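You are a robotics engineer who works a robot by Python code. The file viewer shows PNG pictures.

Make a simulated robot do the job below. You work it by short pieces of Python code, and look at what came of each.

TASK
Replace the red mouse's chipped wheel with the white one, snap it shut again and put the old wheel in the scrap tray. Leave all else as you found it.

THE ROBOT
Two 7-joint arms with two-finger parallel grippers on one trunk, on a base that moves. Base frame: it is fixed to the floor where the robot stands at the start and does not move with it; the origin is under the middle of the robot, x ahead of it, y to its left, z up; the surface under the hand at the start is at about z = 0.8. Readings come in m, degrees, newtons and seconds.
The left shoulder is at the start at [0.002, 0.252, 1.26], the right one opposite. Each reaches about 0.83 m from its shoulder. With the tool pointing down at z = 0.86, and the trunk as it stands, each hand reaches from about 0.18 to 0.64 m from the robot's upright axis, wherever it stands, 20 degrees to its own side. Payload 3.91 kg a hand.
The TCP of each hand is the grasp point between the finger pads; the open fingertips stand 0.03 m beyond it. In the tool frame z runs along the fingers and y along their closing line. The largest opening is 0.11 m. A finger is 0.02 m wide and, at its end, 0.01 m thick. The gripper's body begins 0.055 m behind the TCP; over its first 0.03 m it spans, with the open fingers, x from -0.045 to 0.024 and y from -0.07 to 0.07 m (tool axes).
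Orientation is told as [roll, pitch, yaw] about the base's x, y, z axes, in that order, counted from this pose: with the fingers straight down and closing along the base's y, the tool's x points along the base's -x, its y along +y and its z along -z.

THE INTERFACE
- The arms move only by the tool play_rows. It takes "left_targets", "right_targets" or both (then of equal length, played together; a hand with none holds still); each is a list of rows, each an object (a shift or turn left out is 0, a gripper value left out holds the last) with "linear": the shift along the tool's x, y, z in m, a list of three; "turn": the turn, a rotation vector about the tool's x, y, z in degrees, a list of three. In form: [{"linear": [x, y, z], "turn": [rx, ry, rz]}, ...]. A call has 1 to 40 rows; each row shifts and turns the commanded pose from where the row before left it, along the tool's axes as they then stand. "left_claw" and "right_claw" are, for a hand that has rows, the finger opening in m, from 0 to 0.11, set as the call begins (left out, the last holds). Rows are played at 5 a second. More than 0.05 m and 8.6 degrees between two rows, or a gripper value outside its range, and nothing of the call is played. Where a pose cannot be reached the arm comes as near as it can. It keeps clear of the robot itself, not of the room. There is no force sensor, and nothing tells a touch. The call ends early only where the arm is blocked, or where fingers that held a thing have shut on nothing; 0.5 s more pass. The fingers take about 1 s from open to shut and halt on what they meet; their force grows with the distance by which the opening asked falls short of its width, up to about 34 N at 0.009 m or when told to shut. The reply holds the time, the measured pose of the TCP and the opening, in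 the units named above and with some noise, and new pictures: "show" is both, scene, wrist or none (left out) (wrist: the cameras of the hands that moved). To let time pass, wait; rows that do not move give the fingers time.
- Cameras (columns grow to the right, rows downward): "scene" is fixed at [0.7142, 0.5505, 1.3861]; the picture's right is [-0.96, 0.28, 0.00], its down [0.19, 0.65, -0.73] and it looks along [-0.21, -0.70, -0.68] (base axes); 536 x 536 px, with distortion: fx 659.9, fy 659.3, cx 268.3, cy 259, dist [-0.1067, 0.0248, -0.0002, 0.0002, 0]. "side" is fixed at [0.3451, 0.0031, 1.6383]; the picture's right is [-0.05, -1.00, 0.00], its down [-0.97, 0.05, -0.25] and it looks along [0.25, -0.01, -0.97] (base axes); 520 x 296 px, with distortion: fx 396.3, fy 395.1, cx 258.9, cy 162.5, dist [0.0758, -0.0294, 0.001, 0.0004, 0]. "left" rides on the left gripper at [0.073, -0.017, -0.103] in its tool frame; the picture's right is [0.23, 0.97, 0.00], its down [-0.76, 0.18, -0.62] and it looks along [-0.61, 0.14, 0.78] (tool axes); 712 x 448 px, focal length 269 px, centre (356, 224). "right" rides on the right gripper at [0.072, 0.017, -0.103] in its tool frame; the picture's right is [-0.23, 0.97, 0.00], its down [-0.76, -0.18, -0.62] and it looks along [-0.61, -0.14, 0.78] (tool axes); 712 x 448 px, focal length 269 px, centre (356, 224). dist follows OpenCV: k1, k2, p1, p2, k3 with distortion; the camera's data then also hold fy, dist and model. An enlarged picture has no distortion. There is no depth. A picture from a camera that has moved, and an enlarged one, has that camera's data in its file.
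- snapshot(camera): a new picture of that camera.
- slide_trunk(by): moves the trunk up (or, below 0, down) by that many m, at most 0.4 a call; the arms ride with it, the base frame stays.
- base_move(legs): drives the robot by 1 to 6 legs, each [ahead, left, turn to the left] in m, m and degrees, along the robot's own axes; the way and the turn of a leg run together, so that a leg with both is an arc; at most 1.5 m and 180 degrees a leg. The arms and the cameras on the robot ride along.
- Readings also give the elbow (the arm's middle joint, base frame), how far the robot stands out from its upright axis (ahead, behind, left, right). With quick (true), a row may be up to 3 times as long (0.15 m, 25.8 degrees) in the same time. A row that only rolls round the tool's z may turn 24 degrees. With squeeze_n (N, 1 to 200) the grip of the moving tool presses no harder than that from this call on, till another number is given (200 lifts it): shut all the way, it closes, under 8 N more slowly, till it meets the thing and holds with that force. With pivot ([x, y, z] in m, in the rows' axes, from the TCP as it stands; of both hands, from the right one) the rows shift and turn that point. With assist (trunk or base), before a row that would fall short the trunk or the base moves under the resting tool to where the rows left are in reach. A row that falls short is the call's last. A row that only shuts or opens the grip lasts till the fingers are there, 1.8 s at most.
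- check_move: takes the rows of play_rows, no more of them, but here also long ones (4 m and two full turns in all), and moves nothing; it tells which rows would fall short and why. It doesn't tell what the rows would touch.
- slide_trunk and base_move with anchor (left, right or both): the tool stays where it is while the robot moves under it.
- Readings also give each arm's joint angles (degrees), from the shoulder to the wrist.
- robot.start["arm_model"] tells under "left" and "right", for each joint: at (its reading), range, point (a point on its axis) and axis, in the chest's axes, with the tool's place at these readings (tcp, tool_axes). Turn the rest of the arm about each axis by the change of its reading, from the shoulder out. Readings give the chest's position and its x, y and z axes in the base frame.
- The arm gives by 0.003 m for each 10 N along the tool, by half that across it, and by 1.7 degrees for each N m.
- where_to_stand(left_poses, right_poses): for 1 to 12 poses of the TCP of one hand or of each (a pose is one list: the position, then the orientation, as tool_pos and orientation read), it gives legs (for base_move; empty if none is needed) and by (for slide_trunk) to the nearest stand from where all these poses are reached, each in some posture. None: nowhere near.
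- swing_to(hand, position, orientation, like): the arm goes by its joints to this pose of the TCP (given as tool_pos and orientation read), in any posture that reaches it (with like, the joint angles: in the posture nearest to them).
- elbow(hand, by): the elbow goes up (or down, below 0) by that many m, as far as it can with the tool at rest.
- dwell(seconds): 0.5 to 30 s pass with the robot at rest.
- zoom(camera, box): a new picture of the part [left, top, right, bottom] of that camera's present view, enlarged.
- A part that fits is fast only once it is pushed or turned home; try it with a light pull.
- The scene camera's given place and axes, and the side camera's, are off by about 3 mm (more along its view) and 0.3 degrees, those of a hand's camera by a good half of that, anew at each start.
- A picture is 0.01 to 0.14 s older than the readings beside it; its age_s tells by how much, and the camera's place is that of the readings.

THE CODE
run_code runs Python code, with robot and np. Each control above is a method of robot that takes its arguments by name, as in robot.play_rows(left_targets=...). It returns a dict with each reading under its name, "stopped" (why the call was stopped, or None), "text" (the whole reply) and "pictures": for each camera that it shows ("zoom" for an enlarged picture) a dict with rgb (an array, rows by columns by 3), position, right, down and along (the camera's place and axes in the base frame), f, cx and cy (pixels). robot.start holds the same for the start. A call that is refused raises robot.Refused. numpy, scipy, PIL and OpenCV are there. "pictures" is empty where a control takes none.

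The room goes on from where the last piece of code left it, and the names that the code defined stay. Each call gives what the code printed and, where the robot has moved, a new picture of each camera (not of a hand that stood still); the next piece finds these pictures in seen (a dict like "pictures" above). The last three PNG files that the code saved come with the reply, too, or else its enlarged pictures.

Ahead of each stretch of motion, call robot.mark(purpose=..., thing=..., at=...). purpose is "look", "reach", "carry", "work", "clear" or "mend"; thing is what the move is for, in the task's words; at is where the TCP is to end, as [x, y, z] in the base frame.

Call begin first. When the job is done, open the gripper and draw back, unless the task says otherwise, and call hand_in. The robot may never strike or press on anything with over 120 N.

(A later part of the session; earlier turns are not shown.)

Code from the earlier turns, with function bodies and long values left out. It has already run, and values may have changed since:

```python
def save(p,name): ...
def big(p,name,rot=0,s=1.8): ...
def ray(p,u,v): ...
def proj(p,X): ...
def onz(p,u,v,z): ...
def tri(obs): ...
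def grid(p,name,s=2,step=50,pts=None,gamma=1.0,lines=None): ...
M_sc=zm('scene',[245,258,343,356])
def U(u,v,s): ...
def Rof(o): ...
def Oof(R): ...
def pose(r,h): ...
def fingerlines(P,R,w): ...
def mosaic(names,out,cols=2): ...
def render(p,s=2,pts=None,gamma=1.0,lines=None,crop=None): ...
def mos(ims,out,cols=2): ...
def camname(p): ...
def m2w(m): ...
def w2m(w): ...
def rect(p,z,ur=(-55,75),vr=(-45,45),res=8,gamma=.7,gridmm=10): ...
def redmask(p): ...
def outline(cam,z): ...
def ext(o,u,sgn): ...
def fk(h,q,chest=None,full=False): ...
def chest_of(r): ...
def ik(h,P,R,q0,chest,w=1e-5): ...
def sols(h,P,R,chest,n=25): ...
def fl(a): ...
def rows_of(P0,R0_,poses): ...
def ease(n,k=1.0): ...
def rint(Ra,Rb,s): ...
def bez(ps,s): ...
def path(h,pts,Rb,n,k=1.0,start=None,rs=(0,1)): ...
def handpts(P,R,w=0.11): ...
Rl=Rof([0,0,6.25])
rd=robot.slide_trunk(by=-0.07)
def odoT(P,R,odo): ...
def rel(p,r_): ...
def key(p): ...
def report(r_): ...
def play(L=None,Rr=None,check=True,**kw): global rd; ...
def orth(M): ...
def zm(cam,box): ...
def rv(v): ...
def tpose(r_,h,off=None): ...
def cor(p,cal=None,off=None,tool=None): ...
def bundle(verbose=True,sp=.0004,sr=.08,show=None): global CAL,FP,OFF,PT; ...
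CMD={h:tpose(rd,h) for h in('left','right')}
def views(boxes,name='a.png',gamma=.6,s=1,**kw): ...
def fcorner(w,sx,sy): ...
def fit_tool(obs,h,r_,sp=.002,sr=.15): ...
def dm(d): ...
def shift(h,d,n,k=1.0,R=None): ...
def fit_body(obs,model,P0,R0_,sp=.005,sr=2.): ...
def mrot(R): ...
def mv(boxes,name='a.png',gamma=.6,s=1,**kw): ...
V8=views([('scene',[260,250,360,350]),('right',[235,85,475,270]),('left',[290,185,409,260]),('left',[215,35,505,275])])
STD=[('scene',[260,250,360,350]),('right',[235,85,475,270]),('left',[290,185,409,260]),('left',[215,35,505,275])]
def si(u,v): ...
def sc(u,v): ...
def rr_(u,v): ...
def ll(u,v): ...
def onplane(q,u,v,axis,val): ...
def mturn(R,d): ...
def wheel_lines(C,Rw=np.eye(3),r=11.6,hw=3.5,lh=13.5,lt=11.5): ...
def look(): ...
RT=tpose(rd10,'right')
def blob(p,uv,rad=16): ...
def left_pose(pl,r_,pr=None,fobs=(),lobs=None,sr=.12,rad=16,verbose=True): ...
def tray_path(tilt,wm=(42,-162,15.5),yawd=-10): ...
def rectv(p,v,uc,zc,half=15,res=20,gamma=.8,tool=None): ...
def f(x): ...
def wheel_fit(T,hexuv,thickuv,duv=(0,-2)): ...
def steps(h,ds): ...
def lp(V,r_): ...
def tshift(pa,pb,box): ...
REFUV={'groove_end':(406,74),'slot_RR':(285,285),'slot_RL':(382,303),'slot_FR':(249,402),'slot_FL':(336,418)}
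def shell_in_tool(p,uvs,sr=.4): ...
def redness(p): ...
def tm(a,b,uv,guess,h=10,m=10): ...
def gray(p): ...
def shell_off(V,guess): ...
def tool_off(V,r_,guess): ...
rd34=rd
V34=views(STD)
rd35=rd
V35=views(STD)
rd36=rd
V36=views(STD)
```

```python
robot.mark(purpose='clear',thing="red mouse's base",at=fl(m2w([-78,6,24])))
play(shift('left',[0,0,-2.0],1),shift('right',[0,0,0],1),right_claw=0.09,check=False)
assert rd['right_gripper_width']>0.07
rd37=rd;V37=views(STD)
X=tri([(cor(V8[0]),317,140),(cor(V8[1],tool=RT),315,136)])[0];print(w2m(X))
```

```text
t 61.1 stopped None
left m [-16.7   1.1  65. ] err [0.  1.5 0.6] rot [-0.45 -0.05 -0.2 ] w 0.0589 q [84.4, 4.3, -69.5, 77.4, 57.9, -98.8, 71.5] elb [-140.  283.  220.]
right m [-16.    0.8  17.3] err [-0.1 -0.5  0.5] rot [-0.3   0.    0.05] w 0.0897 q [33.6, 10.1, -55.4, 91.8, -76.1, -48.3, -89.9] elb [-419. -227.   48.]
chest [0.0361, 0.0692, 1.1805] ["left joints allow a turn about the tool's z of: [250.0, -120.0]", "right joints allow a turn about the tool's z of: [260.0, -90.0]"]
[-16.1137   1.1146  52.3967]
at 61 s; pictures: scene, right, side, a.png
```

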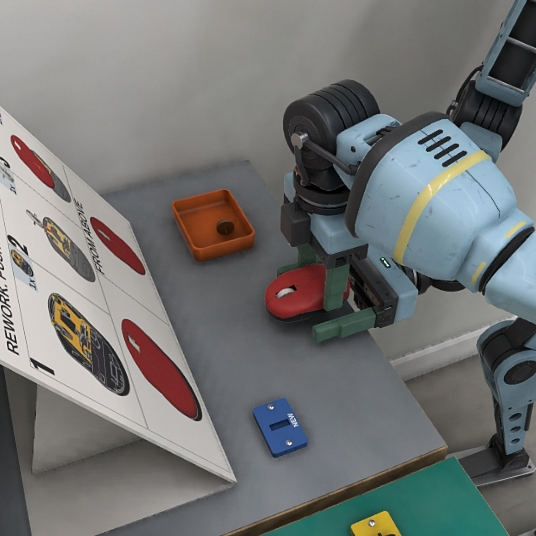

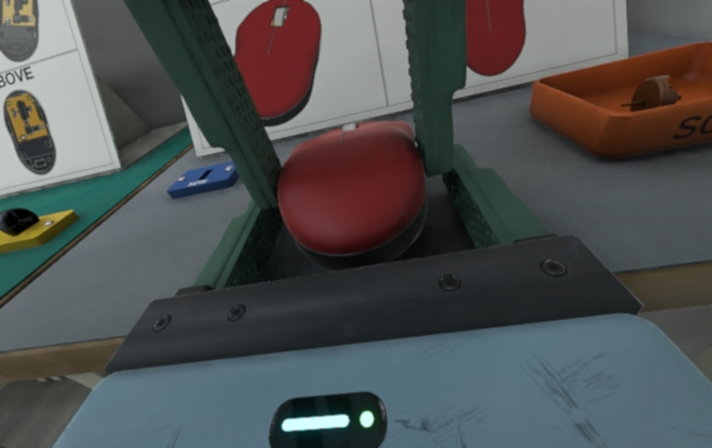

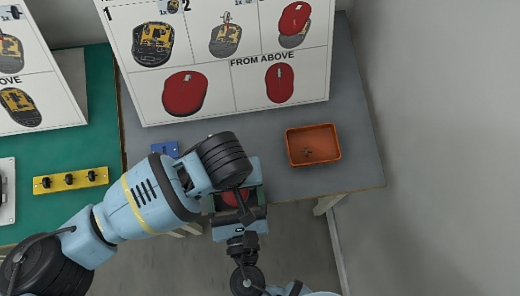

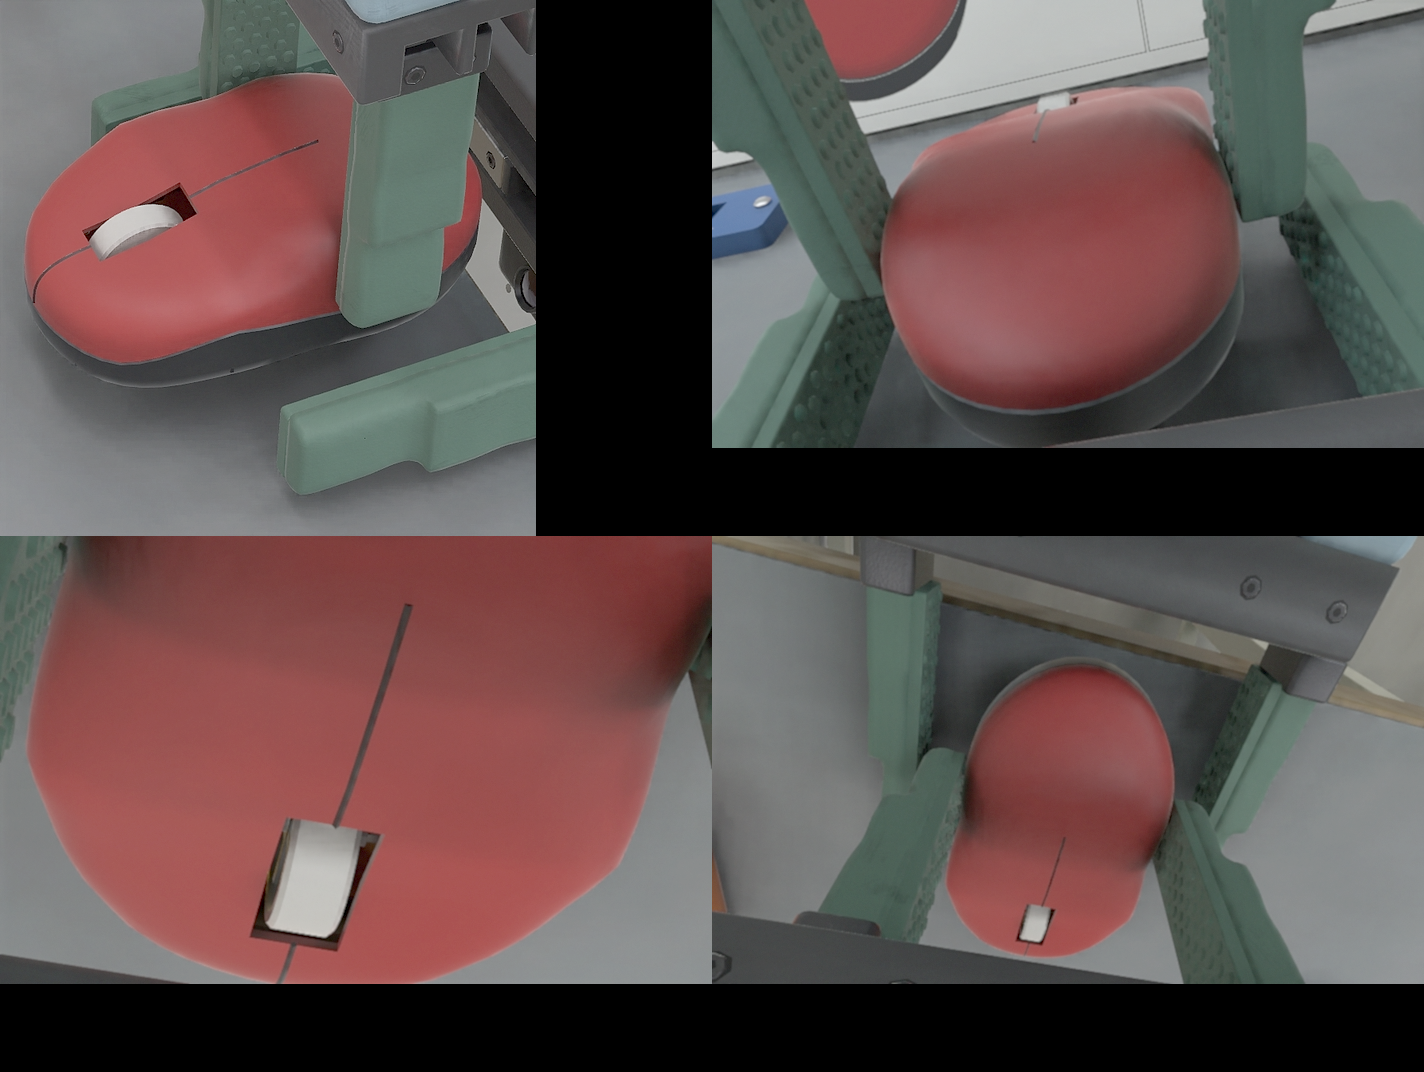

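```python
P0=CMD['left'][0]
L=path('left',[P0+dm([16.5,-0.5,0]),P0+dm([16.5,-0.5,-17.6])],CMD['left'][1],7)
Rr=path('right',[m2w([-55,1,18]),m2w([-80,6,26])],CMD['right'][1],7)
robot.mark(purpose='carry',thing="red mouse",at=fl(L[-1][0]))
play(L,Rr)
rd38=rd;V38=views([('scene',[245,250,345,350]),('right',[255,85,465,225])],pts=[PT[k] for k in REFUV])
```

```text
t 63.0 stopped None
left m [ 0.  -1.3 47.5] err [ 0.2 -0.5  0.7] rot [-0.35 -0.15 -0.2 ] w 0.0589 q [84.8, 2.9, -71.0, 71.0, 57.8, -95.2, 68.0] elb [-138.  276.  223.]
right m [-82.2   5.4  25.8] err [-2.2 -0.6 -0.2] rot [-0.6  -0.02 -0.05] w 0.0897 q [25.8, 13.2, -57.9, 101.8, -79.1, -52.4, -93.1] elb [-462. -234.   43.]
chest [0.036, 0.0701, 1.1809] ["left joints allow a turn about the tool's z of: [240.0, -130.0]", "right joints allow a turn about the tool's z of: [260.0, -80.0]"]
at 63 s; pictures: scene, right, left, side, a.png
```

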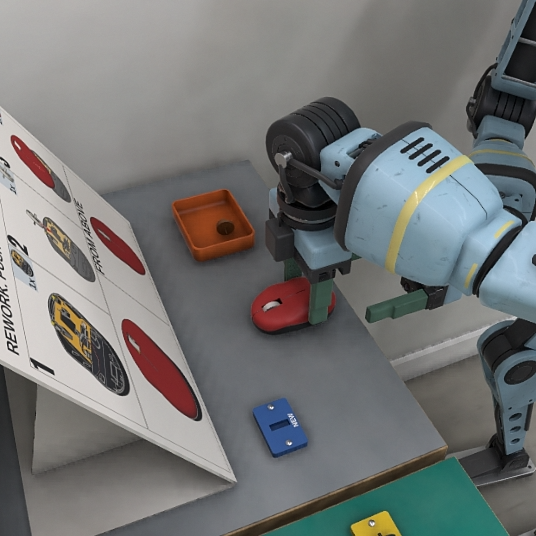

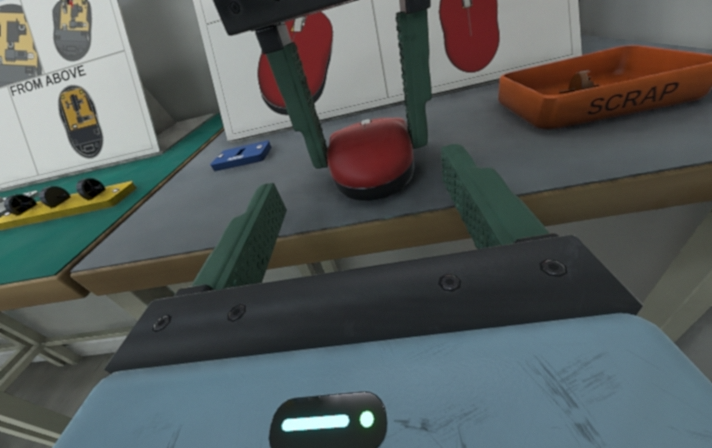

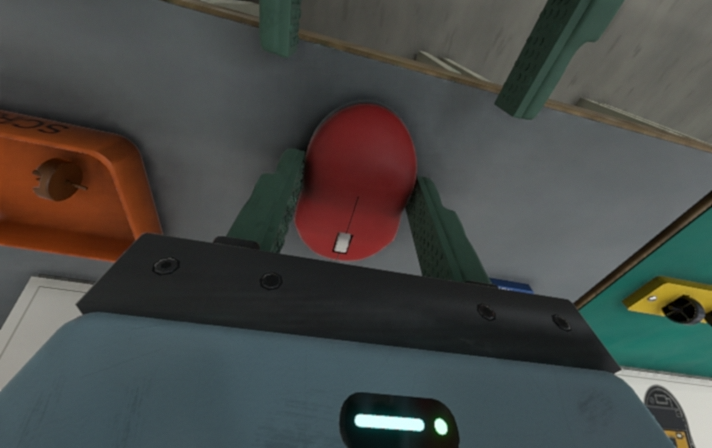

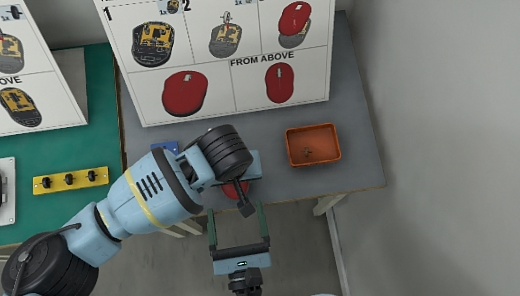

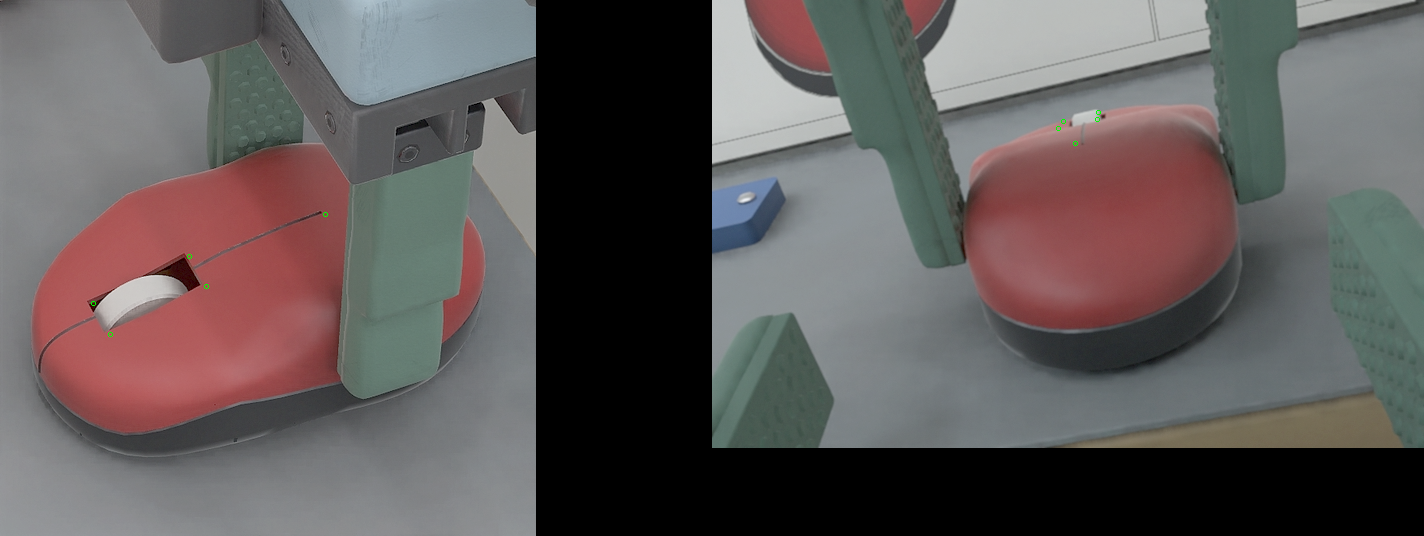

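```python
P0=CMD['left'][0];tg=m2w([-15,130,140])
robot.mark(purpose='clear',thing="red mouse",at=fl(tg))
play(shift('left',[0,0,0],1),left_claw=0.085,check=False)
assert rd['left_gripper_width']>0.07
play(path('left',[P0+dm([0,0,50]),P0+dm([0,15,90]),tg],Rl,10))
Vf=views([('scene',[245,258,343,356]),('right',[280,95,450,210]),('scene',[165,170,275,280]),('side',[180,110,350,210])])
mos([render(M_sc,1.3,gamma=.7),render(Vf[0],1.3,gamma=.7)],'b.png')
```

```text
t 63.5 stopped None
left m [ 0.  -1.3 45.9] err [ 0.2 -0.5 -0.9] rot [-0.15 -0.05 -0.2 ] w 0.0848 q [84.7, 2.9, -71.0, 70.9, 57.8, -95.1, 68.0] elb [-141.  273.  224.]
right m [-81.8   5.3  25.8] err [-1.8 -0.7 -0.2] rot [-0.4   0.   -0.05] w 0.0897 q [25.8, 13.2, -57.9, 101.9, -79.0, -52.4, -93.1] elb [-462. -234.   43.]
chest [0.0362, 0.0701, 1.1808] ["left joints allow a turn about the tool's z of: [240.0, -130.0]"]
t 66.0 stopped None
left m [-16.1 132.  140.4] err [-1.1  2.   0.4] rot [-0.3  -0.1  -0.05] w 0.0848 q [91.9, 27.2, -69.5, 99.6, 72.9, -102.5, 73.4] elb [-132.  412.  270.]
right m [-81.7   5.2  25.7] err [-1.7 -0.8 -0.3] rot [-0.5   0.    0.15] w 0.0897 q [25.9, 13.2, -57.8, 102.0, -79.0, -52.4, -93.3] elb [-462. -234.   43.]
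chest [0.0352, 0.0696, 1.1804] ["left joints allow a turn about the tool's z of: [240.0, -100.0]"]
at 66 s; pictures: scene, left, side, a.png, b.png
```

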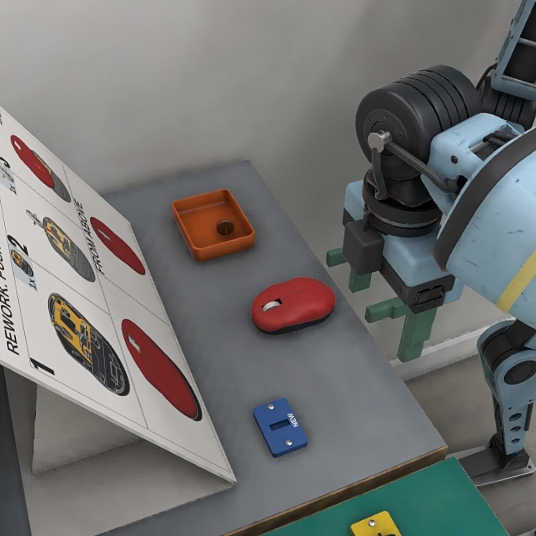

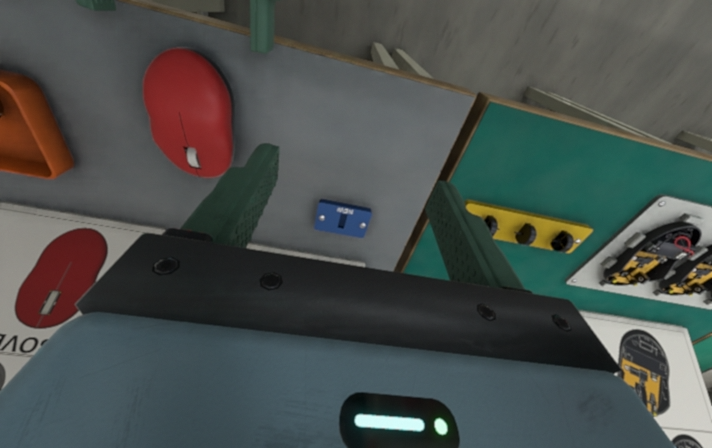

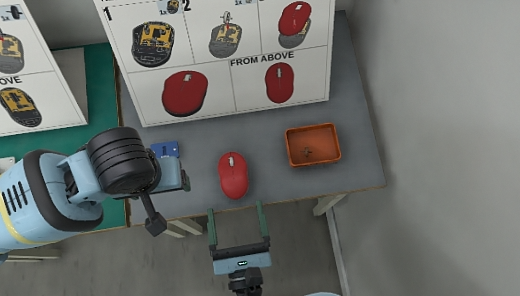

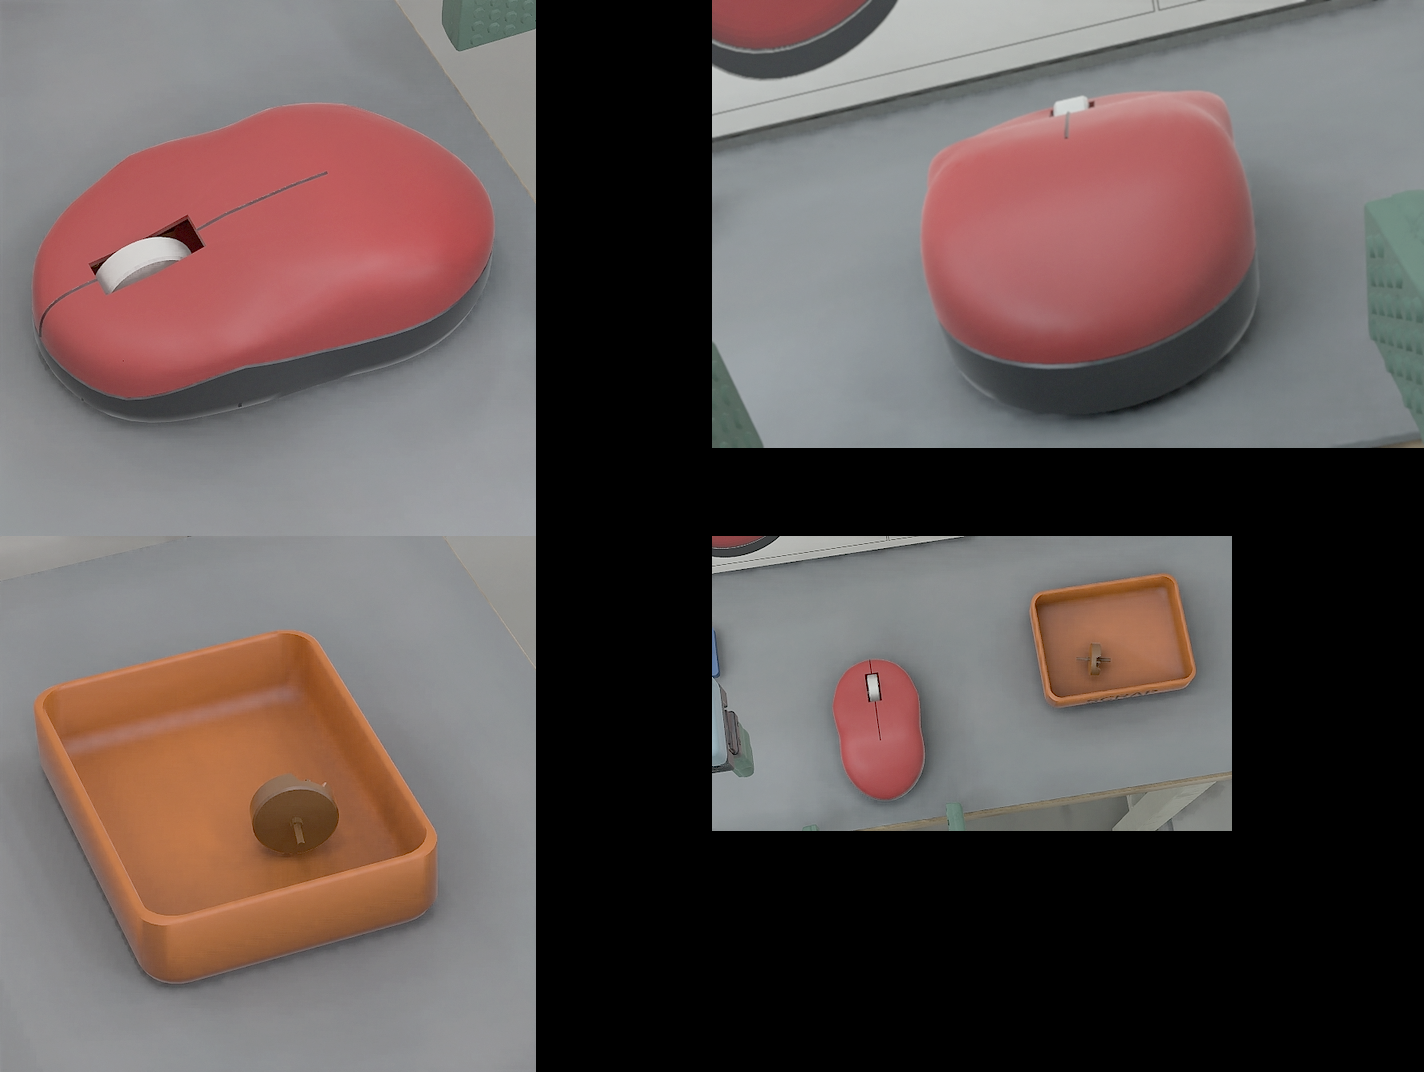

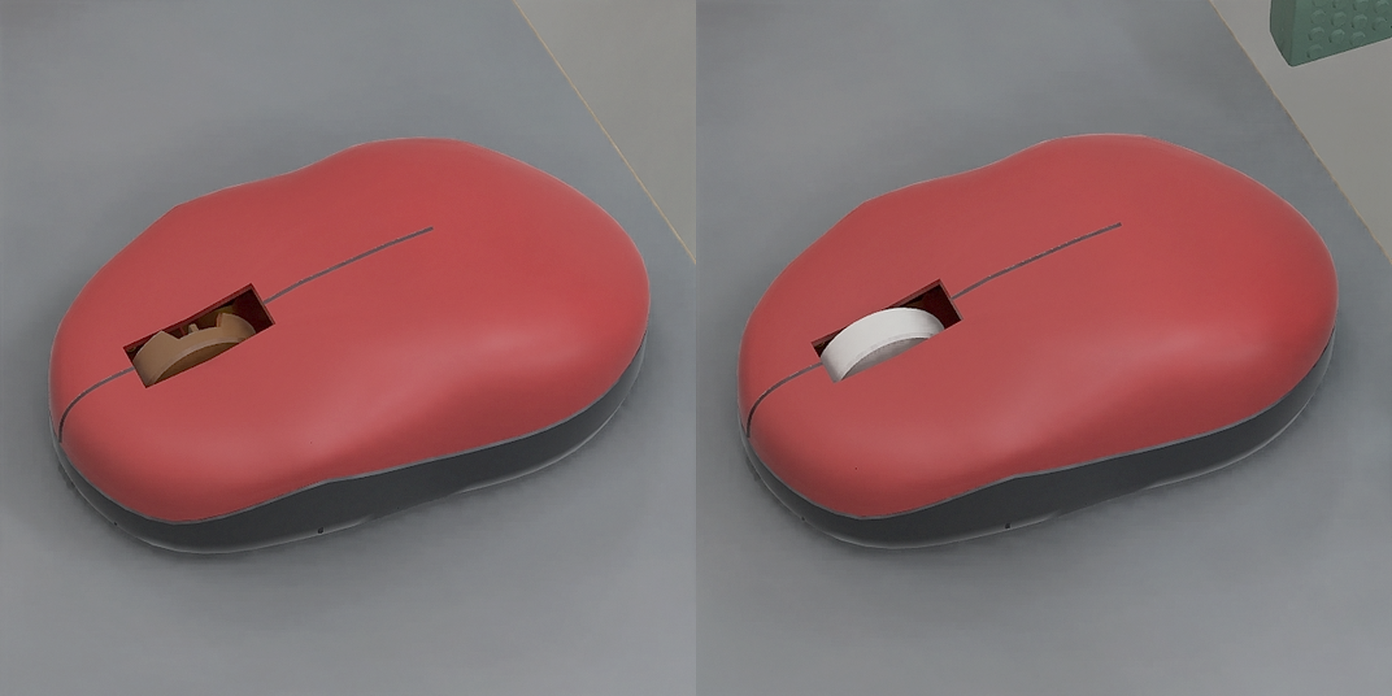

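```python
tg=m2w([-125,25,50])
qg,e=ik('right',tg,CMD['right'][1],np.array(rd['right_joint angles']),chest_of(rd));el=w2m(fk('right',qg,chest_of(rd),True)[2][3]);print(el)
assert el[1]>-250
robot.mark(purpose='clear',thing="red mouse",at=fl(tg))
play(None,path('right',[tg],CMD['right'][1],6))
```

```text
[-491.2414 -228.3128   41.7575]
t 67.4 stopped None
left m [-16.2 131.7 140.3] err [-1.2  1.7  0.3] rot [-0.3  -0.1   0.05] w 0.0848 q [91.8, 27.1, -69.6, 99.5, 72.9, -102.5, 73.4] elb [-128.  413.  268.]
right m [-126.7   24.1   51.1] err [-1.7 -0.9  1.1] rot [-0.5   0.03  0.05] w 0.0897 q [21.5, 12.9, -61.3, 109.2, -80.4, -56.5, -99.1] elb [-490. -226.   44.]
chest [0.035, 0.0697, 1.1806] ["right joints allow a turn about the tool's z of: [270.0, -80.0]"]
at 67 s; pictures: scene, right, side
```

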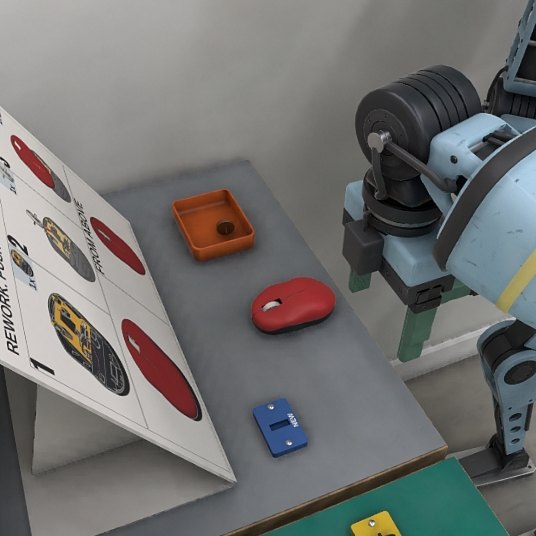

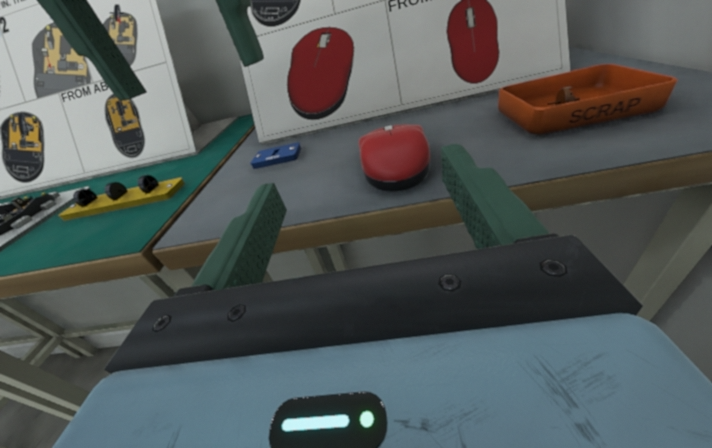

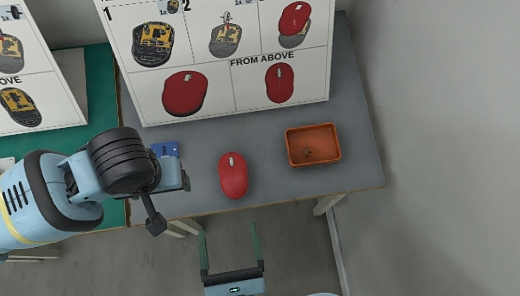

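Request:
hand_in()

```text
Handed in.
```

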